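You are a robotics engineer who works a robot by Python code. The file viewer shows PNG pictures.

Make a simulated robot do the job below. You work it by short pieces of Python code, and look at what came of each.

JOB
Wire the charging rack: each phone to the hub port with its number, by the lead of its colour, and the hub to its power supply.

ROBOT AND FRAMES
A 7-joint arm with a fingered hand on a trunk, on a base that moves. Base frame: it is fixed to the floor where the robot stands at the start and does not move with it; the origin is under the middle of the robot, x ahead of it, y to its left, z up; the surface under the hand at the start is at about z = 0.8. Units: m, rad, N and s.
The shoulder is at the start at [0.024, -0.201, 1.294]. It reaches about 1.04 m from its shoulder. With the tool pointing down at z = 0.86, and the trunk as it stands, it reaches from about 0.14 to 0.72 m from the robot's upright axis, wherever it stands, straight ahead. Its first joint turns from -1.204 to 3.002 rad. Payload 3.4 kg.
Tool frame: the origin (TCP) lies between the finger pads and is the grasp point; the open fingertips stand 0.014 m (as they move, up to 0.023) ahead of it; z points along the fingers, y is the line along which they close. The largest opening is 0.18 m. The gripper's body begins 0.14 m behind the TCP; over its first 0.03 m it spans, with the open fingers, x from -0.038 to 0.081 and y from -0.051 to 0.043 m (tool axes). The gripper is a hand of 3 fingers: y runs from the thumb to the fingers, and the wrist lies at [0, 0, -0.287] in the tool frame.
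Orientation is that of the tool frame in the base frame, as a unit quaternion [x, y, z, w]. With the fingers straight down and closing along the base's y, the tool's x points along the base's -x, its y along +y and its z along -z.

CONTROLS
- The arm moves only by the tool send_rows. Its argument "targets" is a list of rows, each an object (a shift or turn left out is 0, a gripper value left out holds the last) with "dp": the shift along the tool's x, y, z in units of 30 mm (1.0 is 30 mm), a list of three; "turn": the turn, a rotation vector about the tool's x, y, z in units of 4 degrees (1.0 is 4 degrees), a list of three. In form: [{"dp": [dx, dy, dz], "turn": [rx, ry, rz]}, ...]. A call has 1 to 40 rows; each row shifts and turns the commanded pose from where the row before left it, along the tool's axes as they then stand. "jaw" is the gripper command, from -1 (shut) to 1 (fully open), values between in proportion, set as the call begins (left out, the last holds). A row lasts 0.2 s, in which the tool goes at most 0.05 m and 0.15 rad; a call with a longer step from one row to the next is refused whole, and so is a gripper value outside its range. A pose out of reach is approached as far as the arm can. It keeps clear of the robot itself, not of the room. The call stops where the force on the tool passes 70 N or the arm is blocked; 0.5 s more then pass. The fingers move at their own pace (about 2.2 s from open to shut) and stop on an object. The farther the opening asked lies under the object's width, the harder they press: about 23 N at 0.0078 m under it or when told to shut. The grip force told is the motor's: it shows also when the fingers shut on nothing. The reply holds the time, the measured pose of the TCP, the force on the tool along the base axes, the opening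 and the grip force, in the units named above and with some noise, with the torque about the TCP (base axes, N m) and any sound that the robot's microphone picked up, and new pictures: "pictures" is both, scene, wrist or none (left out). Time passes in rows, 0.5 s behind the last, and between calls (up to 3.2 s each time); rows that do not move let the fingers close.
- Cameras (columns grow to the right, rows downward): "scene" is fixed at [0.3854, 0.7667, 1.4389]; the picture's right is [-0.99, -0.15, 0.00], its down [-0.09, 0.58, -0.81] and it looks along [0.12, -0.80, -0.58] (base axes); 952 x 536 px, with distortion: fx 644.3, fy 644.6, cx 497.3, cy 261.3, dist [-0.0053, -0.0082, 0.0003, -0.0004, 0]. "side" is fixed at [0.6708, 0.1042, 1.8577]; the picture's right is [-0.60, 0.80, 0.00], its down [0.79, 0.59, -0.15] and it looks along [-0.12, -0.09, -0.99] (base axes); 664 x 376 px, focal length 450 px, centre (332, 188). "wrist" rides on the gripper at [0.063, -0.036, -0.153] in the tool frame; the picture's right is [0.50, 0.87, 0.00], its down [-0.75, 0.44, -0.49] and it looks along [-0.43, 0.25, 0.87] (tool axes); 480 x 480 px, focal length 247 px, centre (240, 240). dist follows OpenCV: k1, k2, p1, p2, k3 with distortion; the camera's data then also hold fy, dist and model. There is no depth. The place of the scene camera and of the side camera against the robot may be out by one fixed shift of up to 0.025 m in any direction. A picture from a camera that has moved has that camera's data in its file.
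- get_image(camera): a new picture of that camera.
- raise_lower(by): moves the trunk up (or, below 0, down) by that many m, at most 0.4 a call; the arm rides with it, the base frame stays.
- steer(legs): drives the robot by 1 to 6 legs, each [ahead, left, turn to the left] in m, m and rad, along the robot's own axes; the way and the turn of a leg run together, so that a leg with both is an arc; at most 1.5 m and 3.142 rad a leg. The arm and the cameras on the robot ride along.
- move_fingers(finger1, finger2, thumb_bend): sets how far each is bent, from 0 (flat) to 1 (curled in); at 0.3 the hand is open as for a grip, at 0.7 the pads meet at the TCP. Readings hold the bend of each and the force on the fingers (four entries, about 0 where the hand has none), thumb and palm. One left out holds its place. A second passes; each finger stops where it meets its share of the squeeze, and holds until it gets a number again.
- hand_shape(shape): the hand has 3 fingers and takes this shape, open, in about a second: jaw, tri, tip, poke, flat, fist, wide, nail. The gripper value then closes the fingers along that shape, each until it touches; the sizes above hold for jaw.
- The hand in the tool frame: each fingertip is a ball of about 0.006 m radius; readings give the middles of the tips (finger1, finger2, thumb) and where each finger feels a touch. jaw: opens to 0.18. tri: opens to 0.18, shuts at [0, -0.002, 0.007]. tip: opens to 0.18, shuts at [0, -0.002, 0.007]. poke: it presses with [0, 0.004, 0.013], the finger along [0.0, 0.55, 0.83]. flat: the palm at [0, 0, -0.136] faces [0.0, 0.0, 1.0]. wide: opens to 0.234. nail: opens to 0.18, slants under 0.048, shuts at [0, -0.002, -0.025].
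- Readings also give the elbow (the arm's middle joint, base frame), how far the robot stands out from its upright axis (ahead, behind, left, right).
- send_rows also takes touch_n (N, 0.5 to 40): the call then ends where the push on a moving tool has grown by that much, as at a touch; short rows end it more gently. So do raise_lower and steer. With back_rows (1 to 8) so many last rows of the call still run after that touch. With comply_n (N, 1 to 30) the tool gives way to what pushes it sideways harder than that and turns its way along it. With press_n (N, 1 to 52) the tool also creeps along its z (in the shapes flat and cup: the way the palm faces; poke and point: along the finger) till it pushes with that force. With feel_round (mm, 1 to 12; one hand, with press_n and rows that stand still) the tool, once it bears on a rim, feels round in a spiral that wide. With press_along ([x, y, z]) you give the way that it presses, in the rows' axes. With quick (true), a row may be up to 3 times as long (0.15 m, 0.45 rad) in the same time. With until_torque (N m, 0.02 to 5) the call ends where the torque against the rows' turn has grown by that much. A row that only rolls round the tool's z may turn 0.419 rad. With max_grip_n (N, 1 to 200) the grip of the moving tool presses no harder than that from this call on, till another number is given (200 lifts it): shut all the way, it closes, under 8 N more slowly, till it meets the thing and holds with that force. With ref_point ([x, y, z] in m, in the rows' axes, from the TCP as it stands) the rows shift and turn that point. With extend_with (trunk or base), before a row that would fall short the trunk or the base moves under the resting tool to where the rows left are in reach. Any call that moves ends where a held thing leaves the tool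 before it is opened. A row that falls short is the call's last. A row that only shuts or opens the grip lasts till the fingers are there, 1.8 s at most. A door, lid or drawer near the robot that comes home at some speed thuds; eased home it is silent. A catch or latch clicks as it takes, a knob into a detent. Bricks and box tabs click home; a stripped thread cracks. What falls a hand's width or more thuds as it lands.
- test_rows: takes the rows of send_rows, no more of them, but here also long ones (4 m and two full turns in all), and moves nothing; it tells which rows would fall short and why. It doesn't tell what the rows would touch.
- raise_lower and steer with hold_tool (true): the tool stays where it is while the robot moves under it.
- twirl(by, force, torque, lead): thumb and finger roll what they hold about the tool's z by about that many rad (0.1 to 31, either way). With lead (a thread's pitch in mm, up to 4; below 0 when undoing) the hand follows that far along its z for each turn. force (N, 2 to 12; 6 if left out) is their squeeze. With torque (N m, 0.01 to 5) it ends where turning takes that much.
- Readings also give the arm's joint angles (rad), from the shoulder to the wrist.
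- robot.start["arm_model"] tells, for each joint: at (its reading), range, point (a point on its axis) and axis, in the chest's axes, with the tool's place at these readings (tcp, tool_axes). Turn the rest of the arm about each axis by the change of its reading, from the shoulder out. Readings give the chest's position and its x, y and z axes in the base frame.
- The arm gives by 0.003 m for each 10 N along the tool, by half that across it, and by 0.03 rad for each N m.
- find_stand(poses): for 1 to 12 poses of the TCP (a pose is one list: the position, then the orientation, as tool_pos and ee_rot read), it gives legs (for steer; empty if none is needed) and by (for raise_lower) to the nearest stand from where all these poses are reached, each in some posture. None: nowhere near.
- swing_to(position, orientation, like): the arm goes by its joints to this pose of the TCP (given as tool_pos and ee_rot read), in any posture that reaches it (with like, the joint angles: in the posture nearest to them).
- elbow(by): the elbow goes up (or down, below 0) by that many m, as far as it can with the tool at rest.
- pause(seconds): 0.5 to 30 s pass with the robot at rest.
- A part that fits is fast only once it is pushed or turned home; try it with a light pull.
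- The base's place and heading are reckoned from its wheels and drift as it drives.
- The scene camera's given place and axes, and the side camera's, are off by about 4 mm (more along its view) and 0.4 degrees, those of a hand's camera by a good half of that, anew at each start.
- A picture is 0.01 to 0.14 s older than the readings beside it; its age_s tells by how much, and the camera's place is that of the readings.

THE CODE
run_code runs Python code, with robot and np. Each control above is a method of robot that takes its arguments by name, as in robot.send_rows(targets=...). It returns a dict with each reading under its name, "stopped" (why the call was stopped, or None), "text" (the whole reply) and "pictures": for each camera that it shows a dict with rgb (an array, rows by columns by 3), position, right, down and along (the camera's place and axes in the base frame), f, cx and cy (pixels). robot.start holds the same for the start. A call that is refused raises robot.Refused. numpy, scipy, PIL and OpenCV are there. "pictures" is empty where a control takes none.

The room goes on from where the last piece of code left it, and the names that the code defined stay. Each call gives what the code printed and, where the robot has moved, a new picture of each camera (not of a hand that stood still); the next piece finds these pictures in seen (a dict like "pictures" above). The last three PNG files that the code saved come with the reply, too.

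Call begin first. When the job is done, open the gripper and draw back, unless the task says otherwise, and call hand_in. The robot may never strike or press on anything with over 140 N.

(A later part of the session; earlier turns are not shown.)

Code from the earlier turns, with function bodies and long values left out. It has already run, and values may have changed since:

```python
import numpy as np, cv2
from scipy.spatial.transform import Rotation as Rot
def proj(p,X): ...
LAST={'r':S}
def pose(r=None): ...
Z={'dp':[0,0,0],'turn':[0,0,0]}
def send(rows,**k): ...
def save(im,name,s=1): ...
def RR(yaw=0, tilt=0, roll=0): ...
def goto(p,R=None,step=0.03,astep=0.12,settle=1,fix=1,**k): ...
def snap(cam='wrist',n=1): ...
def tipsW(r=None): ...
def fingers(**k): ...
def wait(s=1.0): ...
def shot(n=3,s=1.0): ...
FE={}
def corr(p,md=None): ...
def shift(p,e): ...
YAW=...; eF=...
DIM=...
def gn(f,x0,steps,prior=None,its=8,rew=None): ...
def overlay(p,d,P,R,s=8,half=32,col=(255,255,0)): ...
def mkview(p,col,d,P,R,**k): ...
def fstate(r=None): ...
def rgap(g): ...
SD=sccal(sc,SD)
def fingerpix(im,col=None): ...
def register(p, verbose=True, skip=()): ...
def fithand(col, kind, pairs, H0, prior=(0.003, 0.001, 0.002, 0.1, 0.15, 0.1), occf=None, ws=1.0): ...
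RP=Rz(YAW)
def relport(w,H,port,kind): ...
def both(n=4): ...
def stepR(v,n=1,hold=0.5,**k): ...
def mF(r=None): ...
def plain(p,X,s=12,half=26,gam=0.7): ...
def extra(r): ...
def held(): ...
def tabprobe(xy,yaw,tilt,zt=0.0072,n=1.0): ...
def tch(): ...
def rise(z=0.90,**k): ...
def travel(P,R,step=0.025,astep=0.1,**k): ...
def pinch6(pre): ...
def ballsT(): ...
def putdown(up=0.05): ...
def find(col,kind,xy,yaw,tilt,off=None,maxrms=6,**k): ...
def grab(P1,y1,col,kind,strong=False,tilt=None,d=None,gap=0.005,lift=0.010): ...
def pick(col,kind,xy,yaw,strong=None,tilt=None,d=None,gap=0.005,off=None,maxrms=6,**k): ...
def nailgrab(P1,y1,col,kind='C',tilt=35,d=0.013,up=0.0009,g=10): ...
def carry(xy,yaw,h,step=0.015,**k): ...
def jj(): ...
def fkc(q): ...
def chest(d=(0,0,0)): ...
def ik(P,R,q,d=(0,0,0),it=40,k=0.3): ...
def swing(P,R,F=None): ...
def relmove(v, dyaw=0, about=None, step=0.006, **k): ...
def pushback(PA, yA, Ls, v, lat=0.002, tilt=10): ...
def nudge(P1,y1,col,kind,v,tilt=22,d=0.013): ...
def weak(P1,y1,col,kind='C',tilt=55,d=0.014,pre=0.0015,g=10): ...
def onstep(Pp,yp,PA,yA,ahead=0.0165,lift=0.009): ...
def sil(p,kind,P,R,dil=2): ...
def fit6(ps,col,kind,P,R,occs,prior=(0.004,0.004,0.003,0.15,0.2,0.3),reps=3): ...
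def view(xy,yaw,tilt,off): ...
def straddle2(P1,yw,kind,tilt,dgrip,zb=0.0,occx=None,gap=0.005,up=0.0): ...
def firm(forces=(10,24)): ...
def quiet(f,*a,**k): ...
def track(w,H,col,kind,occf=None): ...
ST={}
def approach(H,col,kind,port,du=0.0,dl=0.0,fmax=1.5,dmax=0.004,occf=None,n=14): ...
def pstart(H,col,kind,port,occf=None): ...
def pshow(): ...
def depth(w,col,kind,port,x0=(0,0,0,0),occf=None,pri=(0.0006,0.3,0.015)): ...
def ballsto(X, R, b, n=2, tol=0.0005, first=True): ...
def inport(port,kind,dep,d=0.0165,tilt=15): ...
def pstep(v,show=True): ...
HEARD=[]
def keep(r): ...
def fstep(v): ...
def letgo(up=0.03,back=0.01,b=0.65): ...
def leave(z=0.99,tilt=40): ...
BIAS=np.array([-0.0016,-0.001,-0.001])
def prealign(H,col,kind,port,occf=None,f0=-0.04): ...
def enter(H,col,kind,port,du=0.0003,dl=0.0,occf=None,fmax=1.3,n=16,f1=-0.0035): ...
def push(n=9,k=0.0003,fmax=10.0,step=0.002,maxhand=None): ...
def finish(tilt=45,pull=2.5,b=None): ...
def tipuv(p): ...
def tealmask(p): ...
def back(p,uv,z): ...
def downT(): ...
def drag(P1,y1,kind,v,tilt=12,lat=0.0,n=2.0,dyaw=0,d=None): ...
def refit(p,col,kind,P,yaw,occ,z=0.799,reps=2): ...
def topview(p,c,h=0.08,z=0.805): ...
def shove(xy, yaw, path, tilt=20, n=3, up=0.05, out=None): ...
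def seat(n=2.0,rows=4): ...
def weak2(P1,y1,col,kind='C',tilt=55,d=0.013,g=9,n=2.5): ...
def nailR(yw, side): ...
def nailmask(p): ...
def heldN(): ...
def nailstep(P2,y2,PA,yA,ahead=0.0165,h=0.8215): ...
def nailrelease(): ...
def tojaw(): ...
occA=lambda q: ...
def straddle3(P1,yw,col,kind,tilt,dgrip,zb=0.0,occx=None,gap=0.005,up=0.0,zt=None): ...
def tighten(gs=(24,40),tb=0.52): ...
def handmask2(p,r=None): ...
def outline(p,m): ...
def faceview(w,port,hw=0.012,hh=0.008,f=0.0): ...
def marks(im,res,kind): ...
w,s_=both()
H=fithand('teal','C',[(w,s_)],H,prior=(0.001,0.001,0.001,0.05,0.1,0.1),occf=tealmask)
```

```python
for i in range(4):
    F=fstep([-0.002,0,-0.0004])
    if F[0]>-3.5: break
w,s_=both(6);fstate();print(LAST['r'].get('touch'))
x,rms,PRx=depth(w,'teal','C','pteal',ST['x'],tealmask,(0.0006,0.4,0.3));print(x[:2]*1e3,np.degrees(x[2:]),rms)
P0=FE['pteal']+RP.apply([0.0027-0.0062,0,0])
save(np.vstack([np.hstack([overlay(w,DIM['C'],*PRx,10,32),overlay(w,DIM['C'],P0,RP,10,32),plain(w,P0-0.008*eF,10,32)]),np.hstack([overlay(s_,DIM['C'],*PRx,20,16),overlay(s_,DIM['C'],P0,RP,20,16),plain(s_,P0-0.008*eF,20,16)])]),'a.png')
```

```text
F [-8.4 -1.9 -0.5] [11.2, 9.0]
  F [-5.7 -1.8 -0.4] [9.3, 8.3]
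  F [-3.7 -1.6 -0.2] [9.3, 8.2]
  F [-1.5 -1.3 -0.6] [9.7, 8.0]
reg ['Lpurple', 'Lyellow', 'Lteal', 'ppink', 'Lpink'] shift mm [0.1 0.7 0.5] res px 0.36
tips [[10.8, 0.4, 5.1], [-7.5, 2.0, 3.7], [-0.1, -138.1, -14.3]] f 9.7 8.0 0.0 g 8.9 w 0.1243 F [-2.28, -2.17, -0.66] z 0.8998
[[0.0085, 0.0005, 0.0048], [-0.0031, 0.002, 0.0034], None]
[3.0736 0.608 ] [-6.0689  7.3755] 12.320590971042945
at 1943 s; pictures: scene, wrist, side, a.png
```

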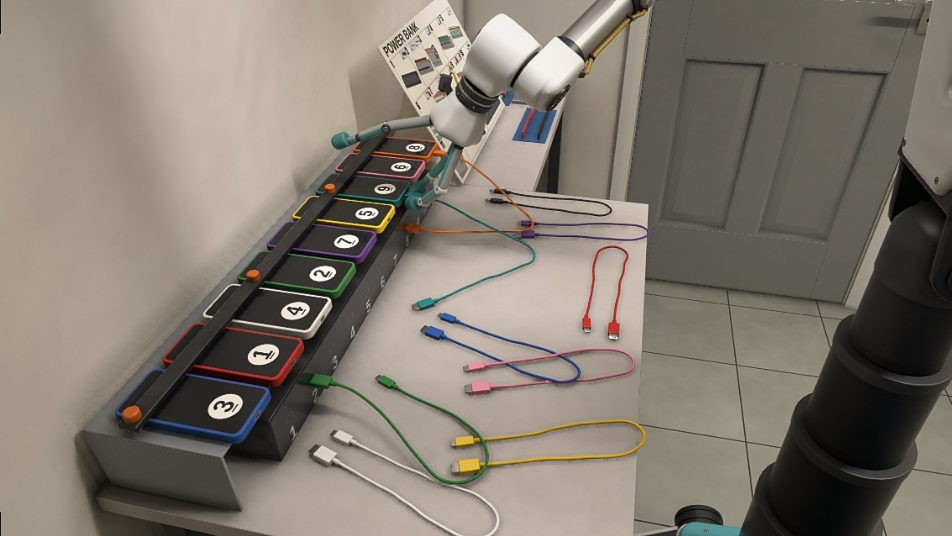

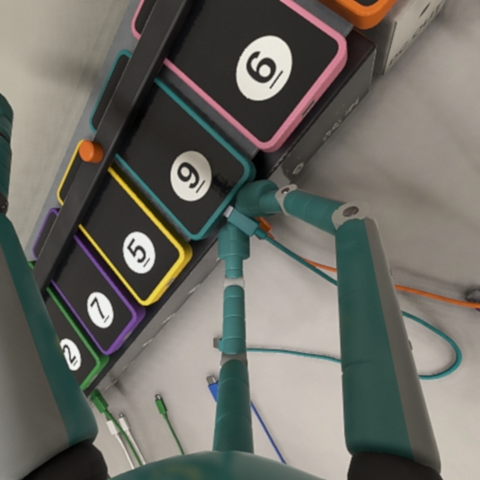

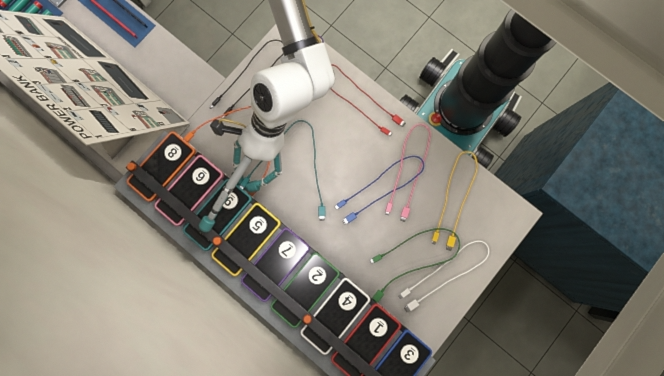

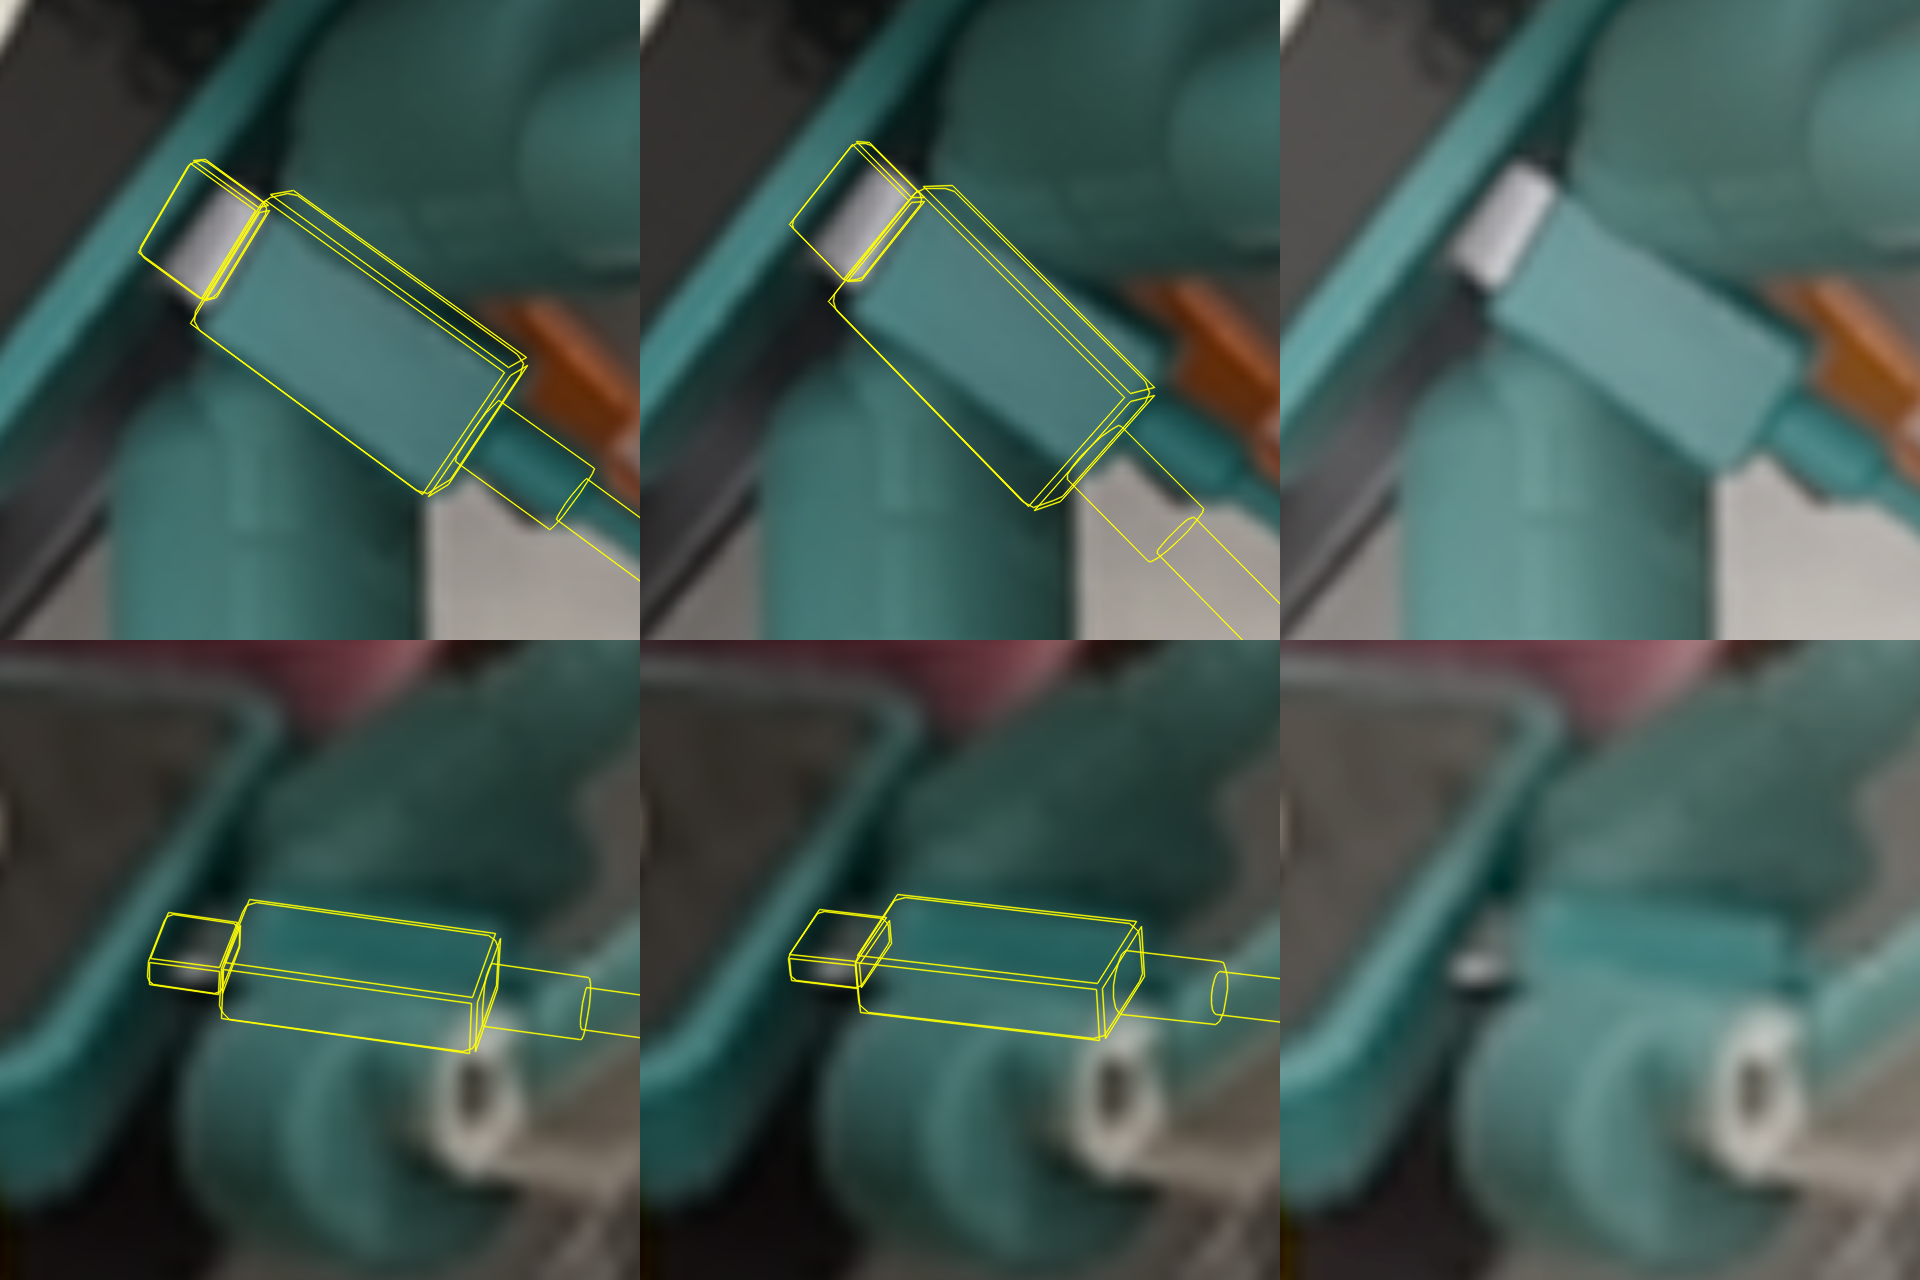

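```python
F=fstep([-0.001,-0.0007,0])
for i in range(5):
    F=fstep([-0.0009,np.clip(0.0004*F[1],-0.0006,0.0006),np.clip(0.0004*F[2],-0.0006,0.0006)])
    if F[0]>0.9: break
o0,x,F=pstep([0,0,0]);fstate();save(pshow(),'a.png')
```

```text
F [-0.9 -1.1 -1.3] [9.2, 8.5]
  F [-0.8 -0.7 -0.5] [9.2, 8.6]
  F [ 1.2 -0.2  0. ] [8.9, 8.4]
hand [ 8.8 -1.2 -0.1] depth 2.9 side 0.3 pitch -3 yaw 9 rms 13 F [ 0.6 -0.6 -0.2] ff [8.9, 8.3]  
tips [[10.9, -1.9, 4.1], [-9.5, 1.0, 4.3], [-0.1, -138.1, -14.3]] f 8.9 8.3 0.0 g 7.8 w 0.1222 F [0.46, -0.81, -0.33] z 0.8992
at 1947 s; pictures: scene, wrist, side, a.png
```

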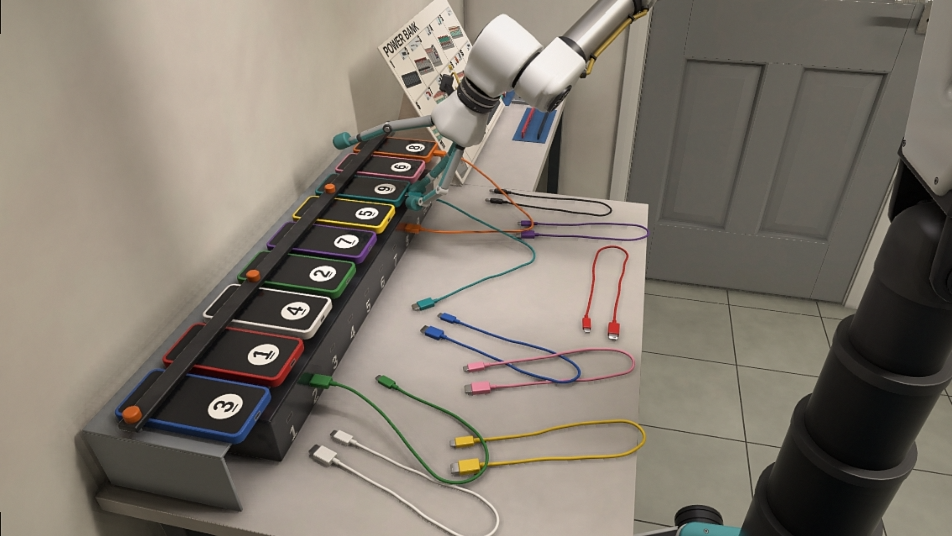

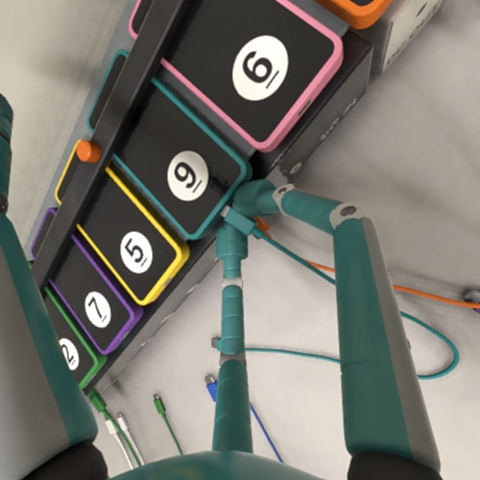

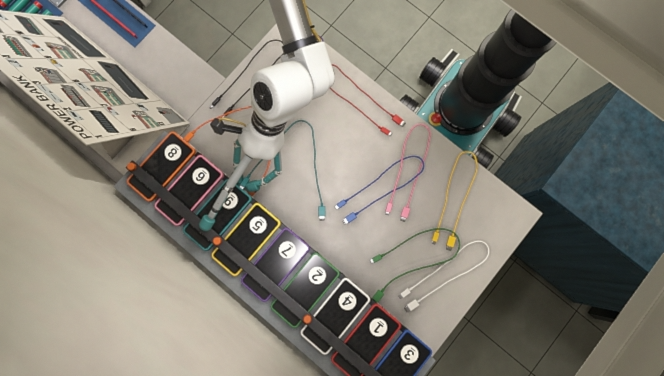

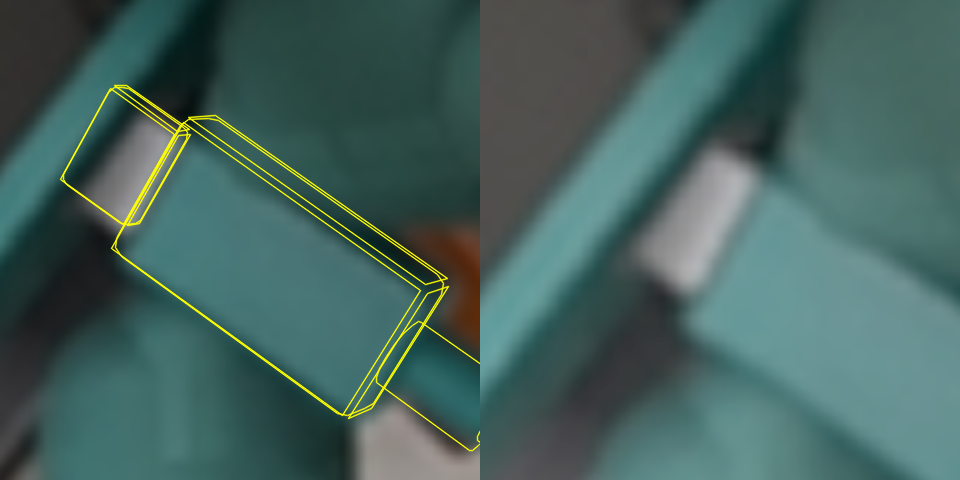

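```python
for i in range(5):
    F=fstep([0.0016,np.clip(0.0003*F[1],-0.0005,0.0005),0.0005+np.clip(0.0004*F[2],-0.0006,0.0006)])
    if F[0]<-4: break
fingers(finger1=0.65,finger2=0.65);fingers(finger1=0.65,finger2=0.65);fstate()
w,s_=both(4)
x,rms,PRx=depth(w,'teal','C','pteal',ST['x'],tealmask,(0.0006,0.4,0.3));print(x[:2]*1e3,np.degrees(x[2:]),rms)
save(np.hstack([overlay(w,DIM['C'],*PRx,10,32),plain(w,P0-0.008*eF,10,32),overlay(s_,DIM['C'],*PRx,20,16)]),'a.png')
```

```text
F [-2.3 -0.1 -1.5] [9.2, 9.6]
  F [-4.  -0.3 -1. ] [9.5, 9.6]
  F [-6.2  0.4 -0.6] [11.4, 10.3]
tips [[16.3, 7.9, 7.1], [-14.8, 9.6, 7.4], [-0.1, -138.1, -14.3]] f 0.0 0.0 0.0 g 0.1 w 0.1337 F [-0.1, 0.15, -0.15] z 0.8999
reg ['Lpurple', 'Lyellow', 'Lteal', 'ppink', 'Lpink'] shift mm [-0.4  0.   0.9] res px 0.35
[2.7088 0.9492] [-9.9591 11.5043] 10.168164665545186
at 1954 s; pictures: scene, wrist, side, a.png
```

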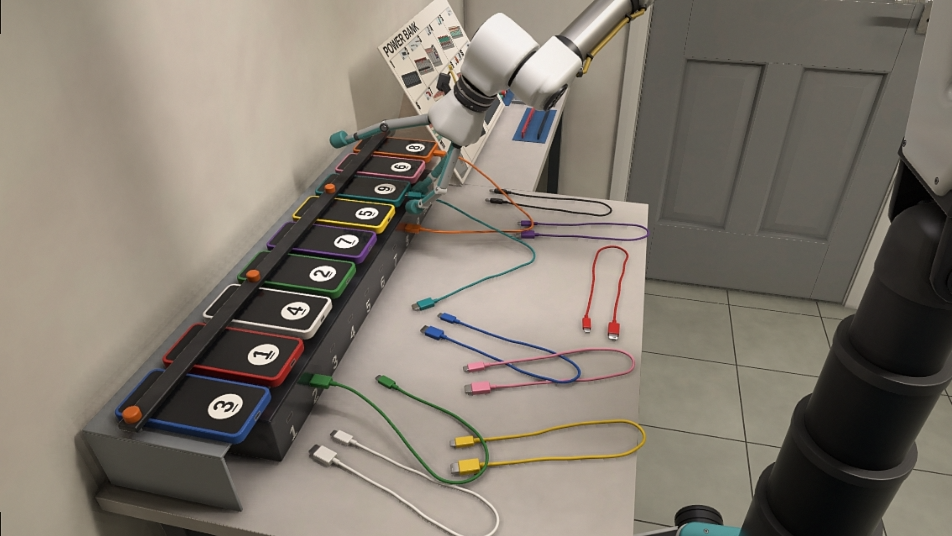

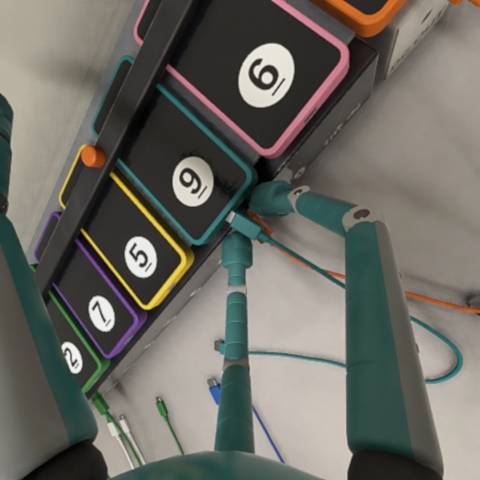

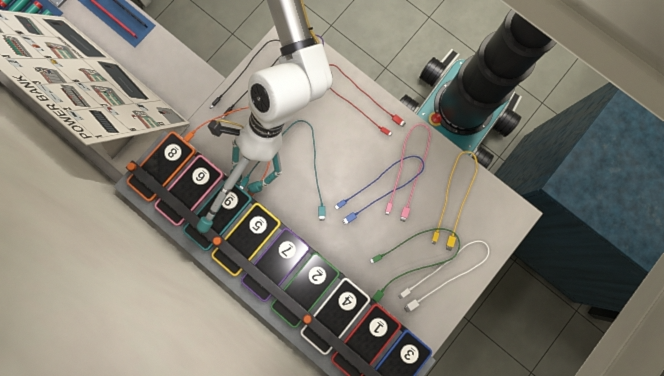

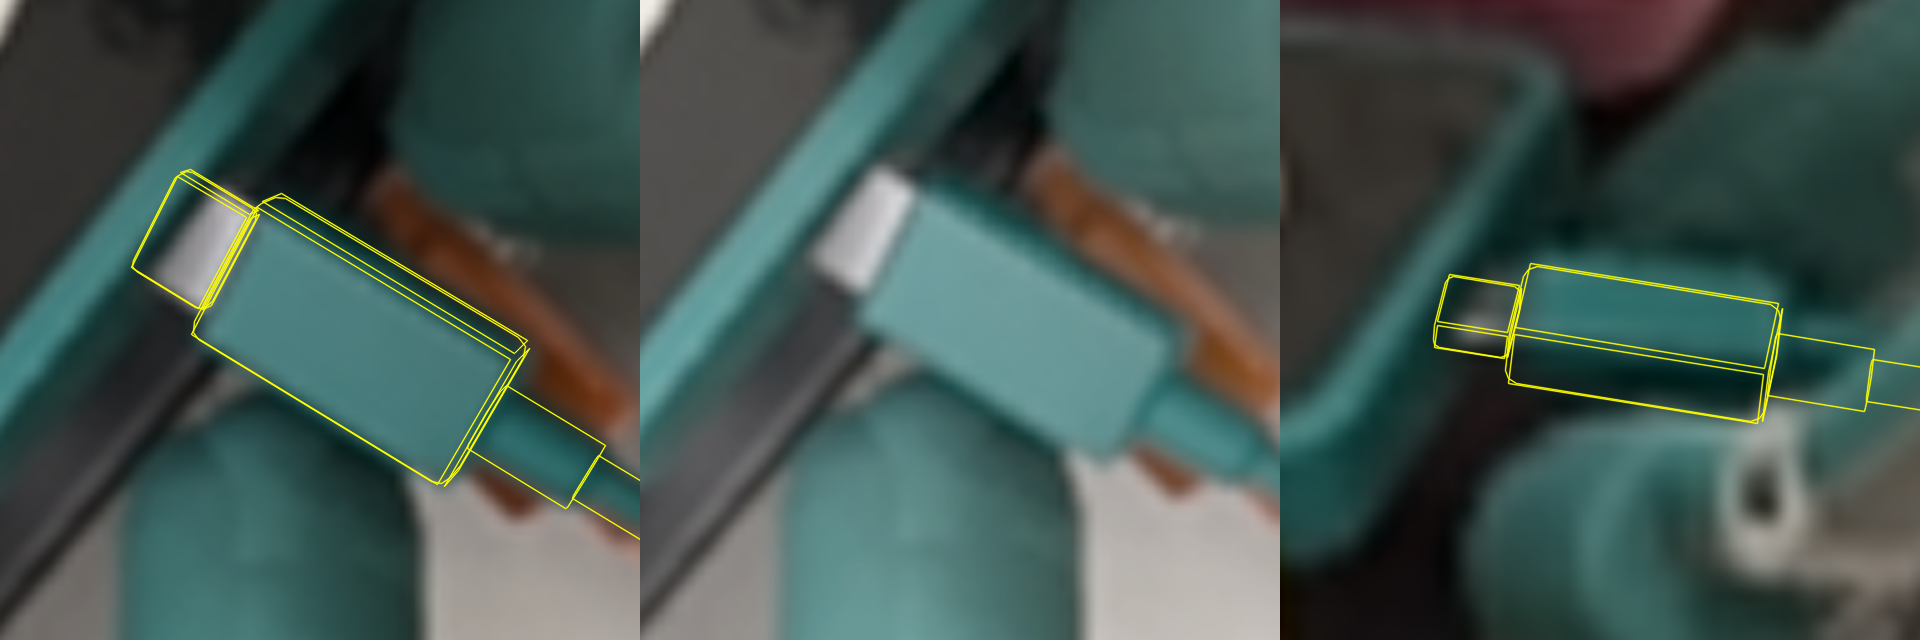

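```python
def depth2(w,s_,col,kind,port,x0,occf=None,pri=(0.0006,0.3,0.3),ws=1.5,so=0.0008):
    # depth, side, pitch, yaw (+ a small shift of the scene picture) from both cameras
    d=DIM[kind];occf=occf or (lambda p:fingerpix(p['rgb']))
    def PR(x,sc=False):
        R=RP*Rot.from_rotvec([0,x[2],x[3]]);return FE[port]+RP.apply([x[0],x[1],x[4] if sc else 0])-R.apply([d['Ls'],0,0]),R
    x=np.r_[x0[:4],0.]
    for rep in range(3):
        P,R=PR(x);vs=[]
        for p in (w,s_):
            occ=occf(p);m=np.zeros_like(occ)
            pts=FE[port]+RP.apply([[a,b,c] for a in(-0.0007,0.012) for b in(-0.014,0.014) for c in(-0.004,0.006)])
            cv2.fillConvexPoly(m,cv2.convexHull(np.round(proj(p,pts)).astype(np.int32)),1)
            vs.append(mkview(p,col,d,P,R,occ=np.maximum(occ,m),**(dict(margin=5-rep) if p is w else dict(margin=3,blur=0.65))))
        xx=x.copy();y,sg,rms=gn(lambda y:np.r_[vs[0].res(d,*PR(xx+y)),ws*vs[1].res(d,*PR(xx+y,True)),60*(xx+y)[1:]/np.array(list(pri)+[so])],np.zeros(5),[2e-4,2e-4,0.015,0.015,2e-4]);x=xx+y
    print('depth %.1f side %.1f pitch %.1f yaw %.1f sceneoff %.1f rms %.1f'%(x[0]*1e3,x[1]*1e3,np.degrees(x[2]),np.degrees(x[3]),x[4]*1e3,rms));return x,PR(x)
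fingers(finger1=0.63,finger2=0.63)
P,R=pose();goto(P+RP.apply([-0.004,0,0.014]),R,fix=0,step=0.004);P,R=pose();goto(P+RP.apply([-0.008,0,0.014]),R,fix=0,step=0.006)
R=RR(np.degrees(YAW),22,-90);b=np.array([0,0.005,0.0072]);X=FE['pteal']+RP.apply([-0.036,0.01,0.028])
travel(X-R.apply(b),R,step=0.006,astep=0.06);jj();print(tipsW().round(3))
w,s_=both(6);x,PRx=depth2(w,s_,'teal','C','pteal',x,tealmask)
save(np.hstack([overlay(w,DIM['C'],*PRx,10,32),overlay(s_,DIM['C'],*PRx,20,16),plain(s_,P0-0.008*eF,20,16)]),'a.png')
```

```text
q [1.22, 1.01, -1.66, 1.93, 0.87, -1.11, -1.97] elbow [0.26, -0.35, 1.29]
[[ 0.635 -0.147  0.924]
 [ 0.637 -0.109  0.923]
 [ 0.766 -0.134  1.   ]]
reg ['Lpurple', 'Lyellow', 'Lteal', 'Lpink'] shift mm [ 0.4  1.2 -0.8] res px 0.16
depth 2.6 side 0.5 pitch -5.8 yaw 12.2 sceneoff 0.1 rms 11.5
at 1959 s; pictures: scene, wrist, side, a.png
```

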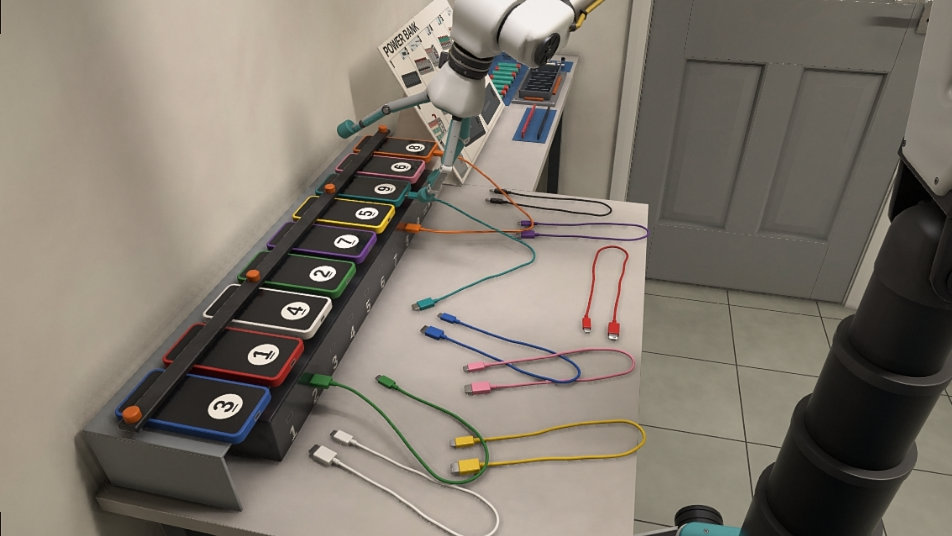

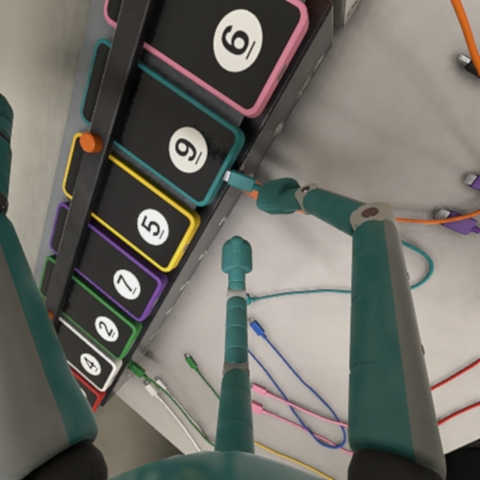

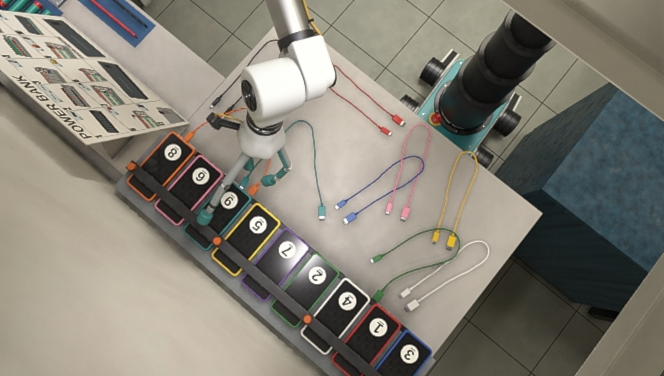

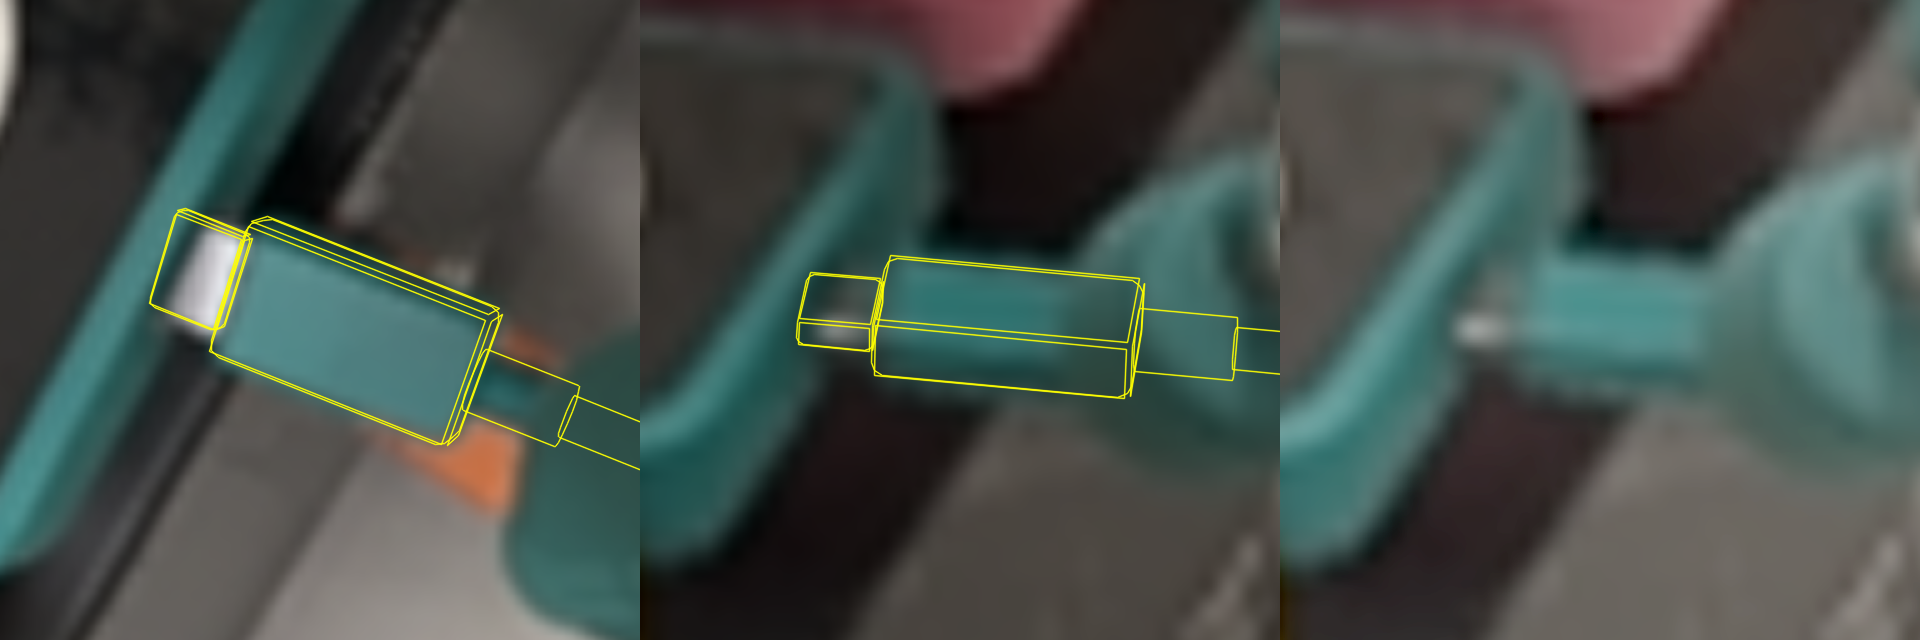

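```python
def ballsW(w):
    P,Rm=w['tool'];T=np.array(w['r']['fingertips']);return P+Rm.apply((T[0]+T[1])/2+BIAS)+w.get('e',np.zeros(6))[:3]
def behind(PRx,kind,tilt=22,dback=0.0065,dz=-0.0003,yaw=None):
    X=PRx[0]+PRx[1].apply([-DIM[kind]['L']-dback,0,0])+[0,0,dz]
    R=RR(np.degrees(YAW) if yaw is None else yaw,tilt,-90);b=np.array([0,rgap(0.0052)/2,0.0072])+BIAS
    travel(X+[0,0,0.022]-R.apply(b),R,step=0.006,astep=0.06);fingers(finger1=0.66,finger2=0.66)
    ballsto(X+[0,0,0.022],R,b,first=False,n=2)
    relmove(np.array([0,0,-0.022]),step=0.004,touch_n=2)
    return ballsto(X,R,b,first=False,n=3)
w=behind(PRx,'C');s_=shift(snap('scene',5),SD);fstate()
ims=[np.hstack([overlay(w,DIM['C'],*PRx,8,40),overlay(s_,DIM['C'],*PRx,16,20)])]
save(np.vstack(ims),'a.png');print(RP.inv().apply(ballsW(w)-FE['pteal'])*1000)
```

```text
balls off [ 0.4  1.3 -1.8]
balls off [ 0.6 -1.  -0.2]
tips [[13.8, 8.5, 7.0], [-13.1, 7.2, 7.1], [-0.1, -138.1, -14.3]] f 0.1 0.0 0.1 g 0.0 w 0.1323 F [-0.6, 0.2, -0.2] z 0.9009
[-34.1035  -5.9677  -4.5785]
at 1969 s; pictures: scene, wrist, side, a.png
```

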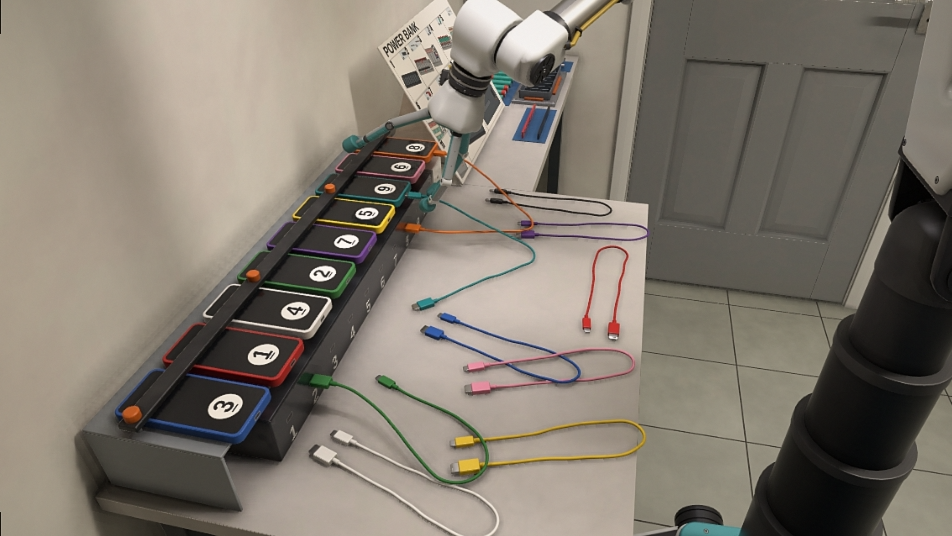

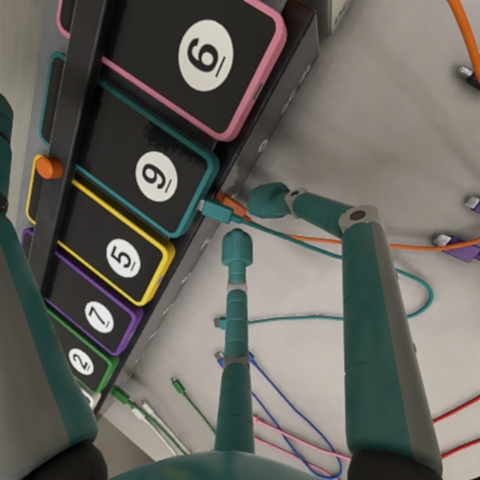

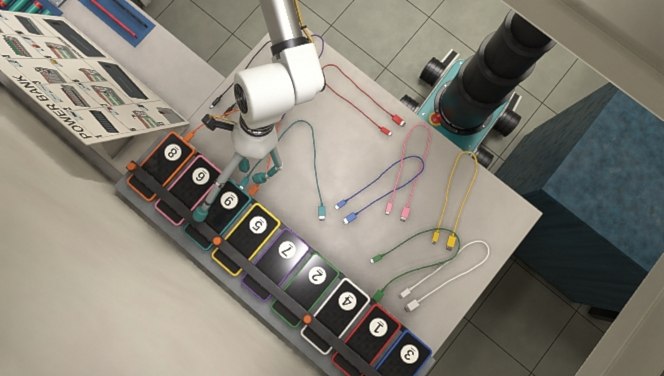

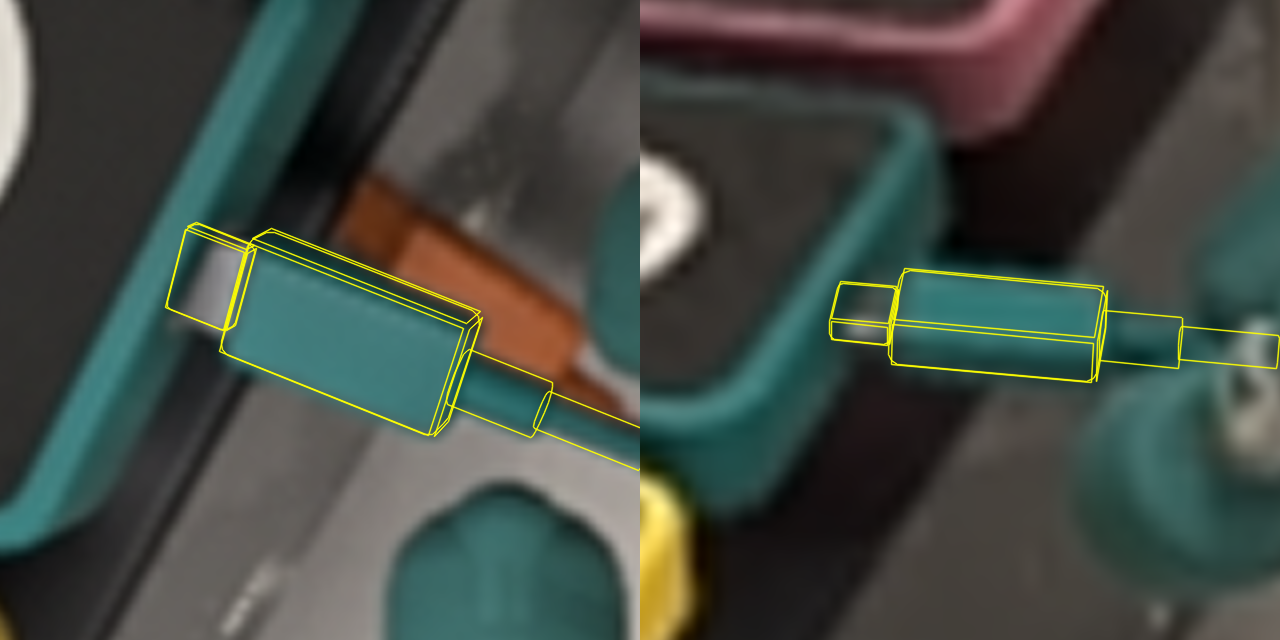

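```python
ST.update(F0=mF(wait(1.2)),n0=len(HEARD))
send([Z],max_grip_n=10);fingers(finger1=0.80,finger2=0.80);fstate()
if min(LAST['r']['finger forces'][:2])<2: fingers(finger1=0.80,finger2=0.80);fstate()
fingers(thumb_bend=0.0);tch()
w,s_=both(4);x,PRx=depth2(w,s_,'teal','C','pteal',x,tealmask);print(RP.inv().apply(ballsW(w)-FE['pteal'])*1000,mF(w['r'])-ST['F0'])
save(np.hstack([overlay(w,DIM['C'],*PRx,8,40),overlay(s_,DIM['C'],*PRx,16,20)]),'a.png')
```

```text
tips [[6.5, 3.1, 5.1], [-6.6, 3.5, 5.2], [-0.1, -138.1, -14.3]] f 3.3 3.4 0.0 g 3.3 w 0.1273 F [-1.28, -0.09, 0.2] z 0.9008
   touch [[3.3, 2.1, 6.2], [-2.6, 2.9, 6.1]] below centre [0.7 0.6] tip z [0.8951 0.8949]
reg ['Lpurple', 'Lyellow', 'Lteal', 'ppink', 'Lpink'] shift mm [ 1.6 -0.3  1.4] res px 0.15
depth 2.6 side 0.4 pitch -4.0 yaw 10.6 sceneoff 0.1 rms 9.9
[-30.3661  -8.0164   0.7263] [-2.4807 -0.5905 -0.02  ]
at 1975 s; pictures: scene, wrist, side, a.png
```

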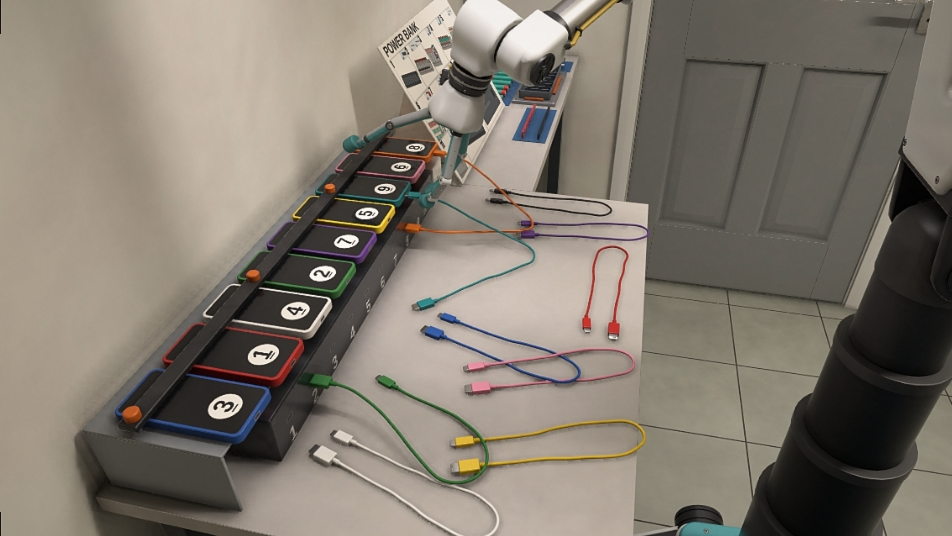

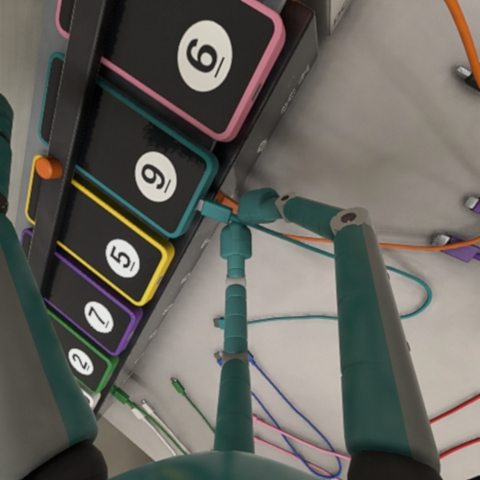

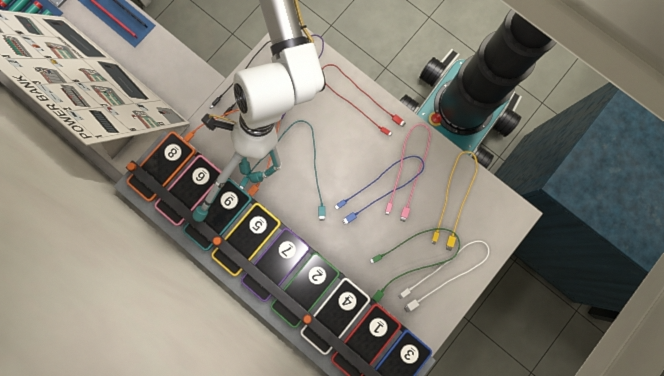

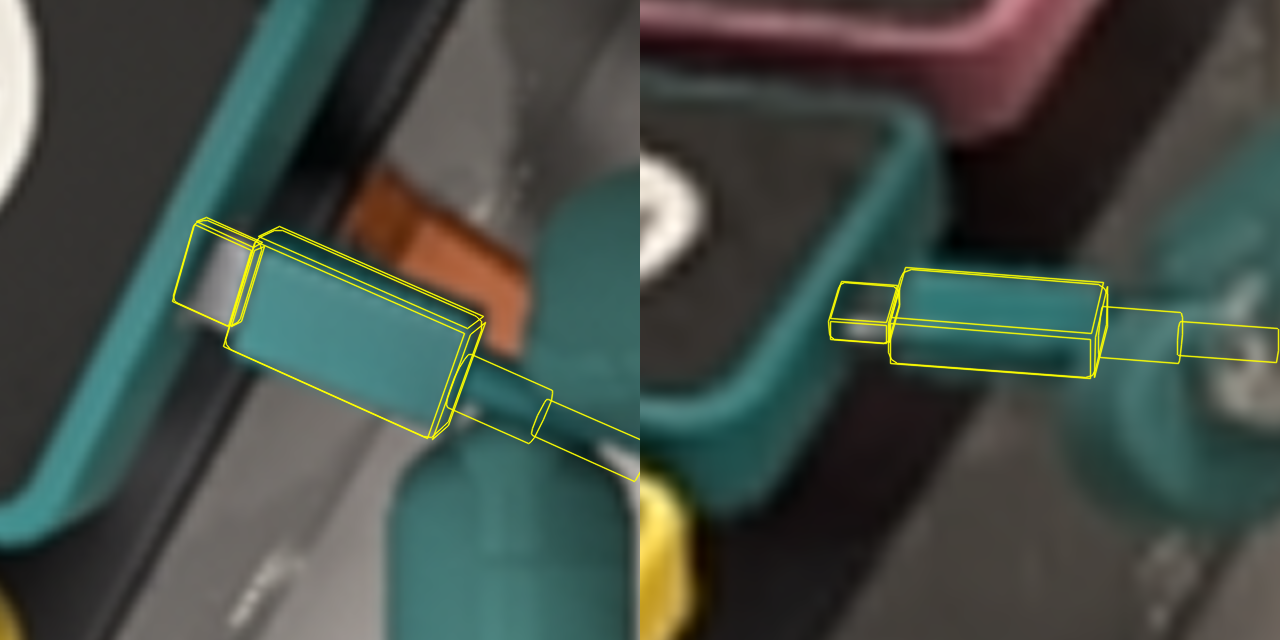

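```python
def regpt(w,X):
    e=w.get('e',np.zeros(6));return w['position']+Rot.from_rotvec(e[3:]).apply(X-(w['position']-e[:3]))
def ballsW(w):
    P,Rm=w['tool'];T=np.array(w['r']['fingertips']);return regpt(w,P+Rm.apply((T[0]+T[1])/2+BIAS))
def ballsto(X,R,b,n=2,tol=0.0005,first=True):
    if first: travel(X-R.apply(b),R,step=0.005,astep=0.06)
    for i in range(n):
        w=register(corr(shot(2,0.6)),False);P,Rm=w['tool'];e=X-regpt(w,P+Rm.apply(b))
        if np.abs(e).max()<tol: break
        stepR(RP.inv().apply(e)*0.85,hold=0)
    print('balls off',(RP.inv().apply(e)*1000).round(1));return w
print(w['e'],RP.inv().apply(ballsW(w)-FE['pteal'])*1000)
def st2(v):
    if np.any(v): stepR(v,hold=0)
    w=register(corr(shot(2,0.6)),False);F=mF()-ST['F0'];s_=shift(snap('scene',4),SD);x,ST['PR']=quiet(depth2,w,s_,ST['col'],ST['kind'],ST['port'],ST['x'],ST.get('occf'));ST.update(x=x,w=w,s=s_)
    print('balls',(RP.inv().apply(ballsW(w)-FE[ST['port']])*1000).round(1),'depth %.1f side %.1f pitch %.0f yaw %.0f'%(x[0]*1e3,x[1]*1e3,np.degrees(x[2]),np.degrees(x[3])),'F',F.round(1),LAST['r']['finger forces'][:2]);return x,F
def show2(name='a.png'):
    d=DIM[ST['kind']];save(np.hstack([overlay(ST['w'],d,*ST['PR'],8,40),plain(ST['w'],FE[ST['port']]-0.012*eF,8,40),overlay(ST['s'],d,*ST['PR'],16,20)]),name)
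def straighten(n=5,pre=2.5):
    x,F=st2([0,0,0])
    for i in range(n):
        if abs(x[3])<0.025 and abs(x[2])<0.045: break
        x,F=st2([np.clip(0.0005*(F[0]+pre),-0.001,0.001),np.clip(0.022*x[3],-0.002,0.002),np.clip(-0.015*x[2],-0.001,0.001)])
    return x,F
ST['x']=x
send([Z],max_grip_n=22);fingers(finger1=0.82,finger2=0.82);fingers(thumb_bend=0.0);fstate()
x,F=straighten();show2();tch()
```

```text
[ 0.0016 -0.0003  0.0014 -0.0006 -0.0016  0.0011] [-30.1727  -8.0649   0.7395]
tips [[7.6, 0.4, 4.3], [-5.9, 2.2, 4.0], [-0.1, -138.1, -14.3]] f 6.7 6.4 0.1 g 6.8 w 0.1256 F [-4.75, -0.86, -0.18] z 0.9001
balls [-30.9  -8.4  -0.2] depth 2.5 side 0.5 pitch -4 yaw 12 F [-4.5 -1.4 -0. ] [6.5, 6.5]
balls [-30.3  -7.3  -0. ] depth 2.6 side 0.5 pitch -3 yaw 10 F [-4.2 -1.1 -0.1] [6.8, 6.3]
balls [-32.   -5.1   2. ] depth 2.6 side 0.6 pitch -1 yaw 6 F [-4.1 -0.9 -0.2] [7.0, 6.0]
balls [-29.8  -0.4   1.7] depth 2.6 side 0.4 pitch 0 yaw 1 F [-3.2 -0.3 -0. ] [6.9, 6.2]
   touch [[2.7, 0.5, 5.3], [-3.0, 0.2, 5.1]] below centre [-0.3  1.4] tip z [0.8983 0.8981]
at 1982 s; pictures: scene, wrist, side, a.png
```

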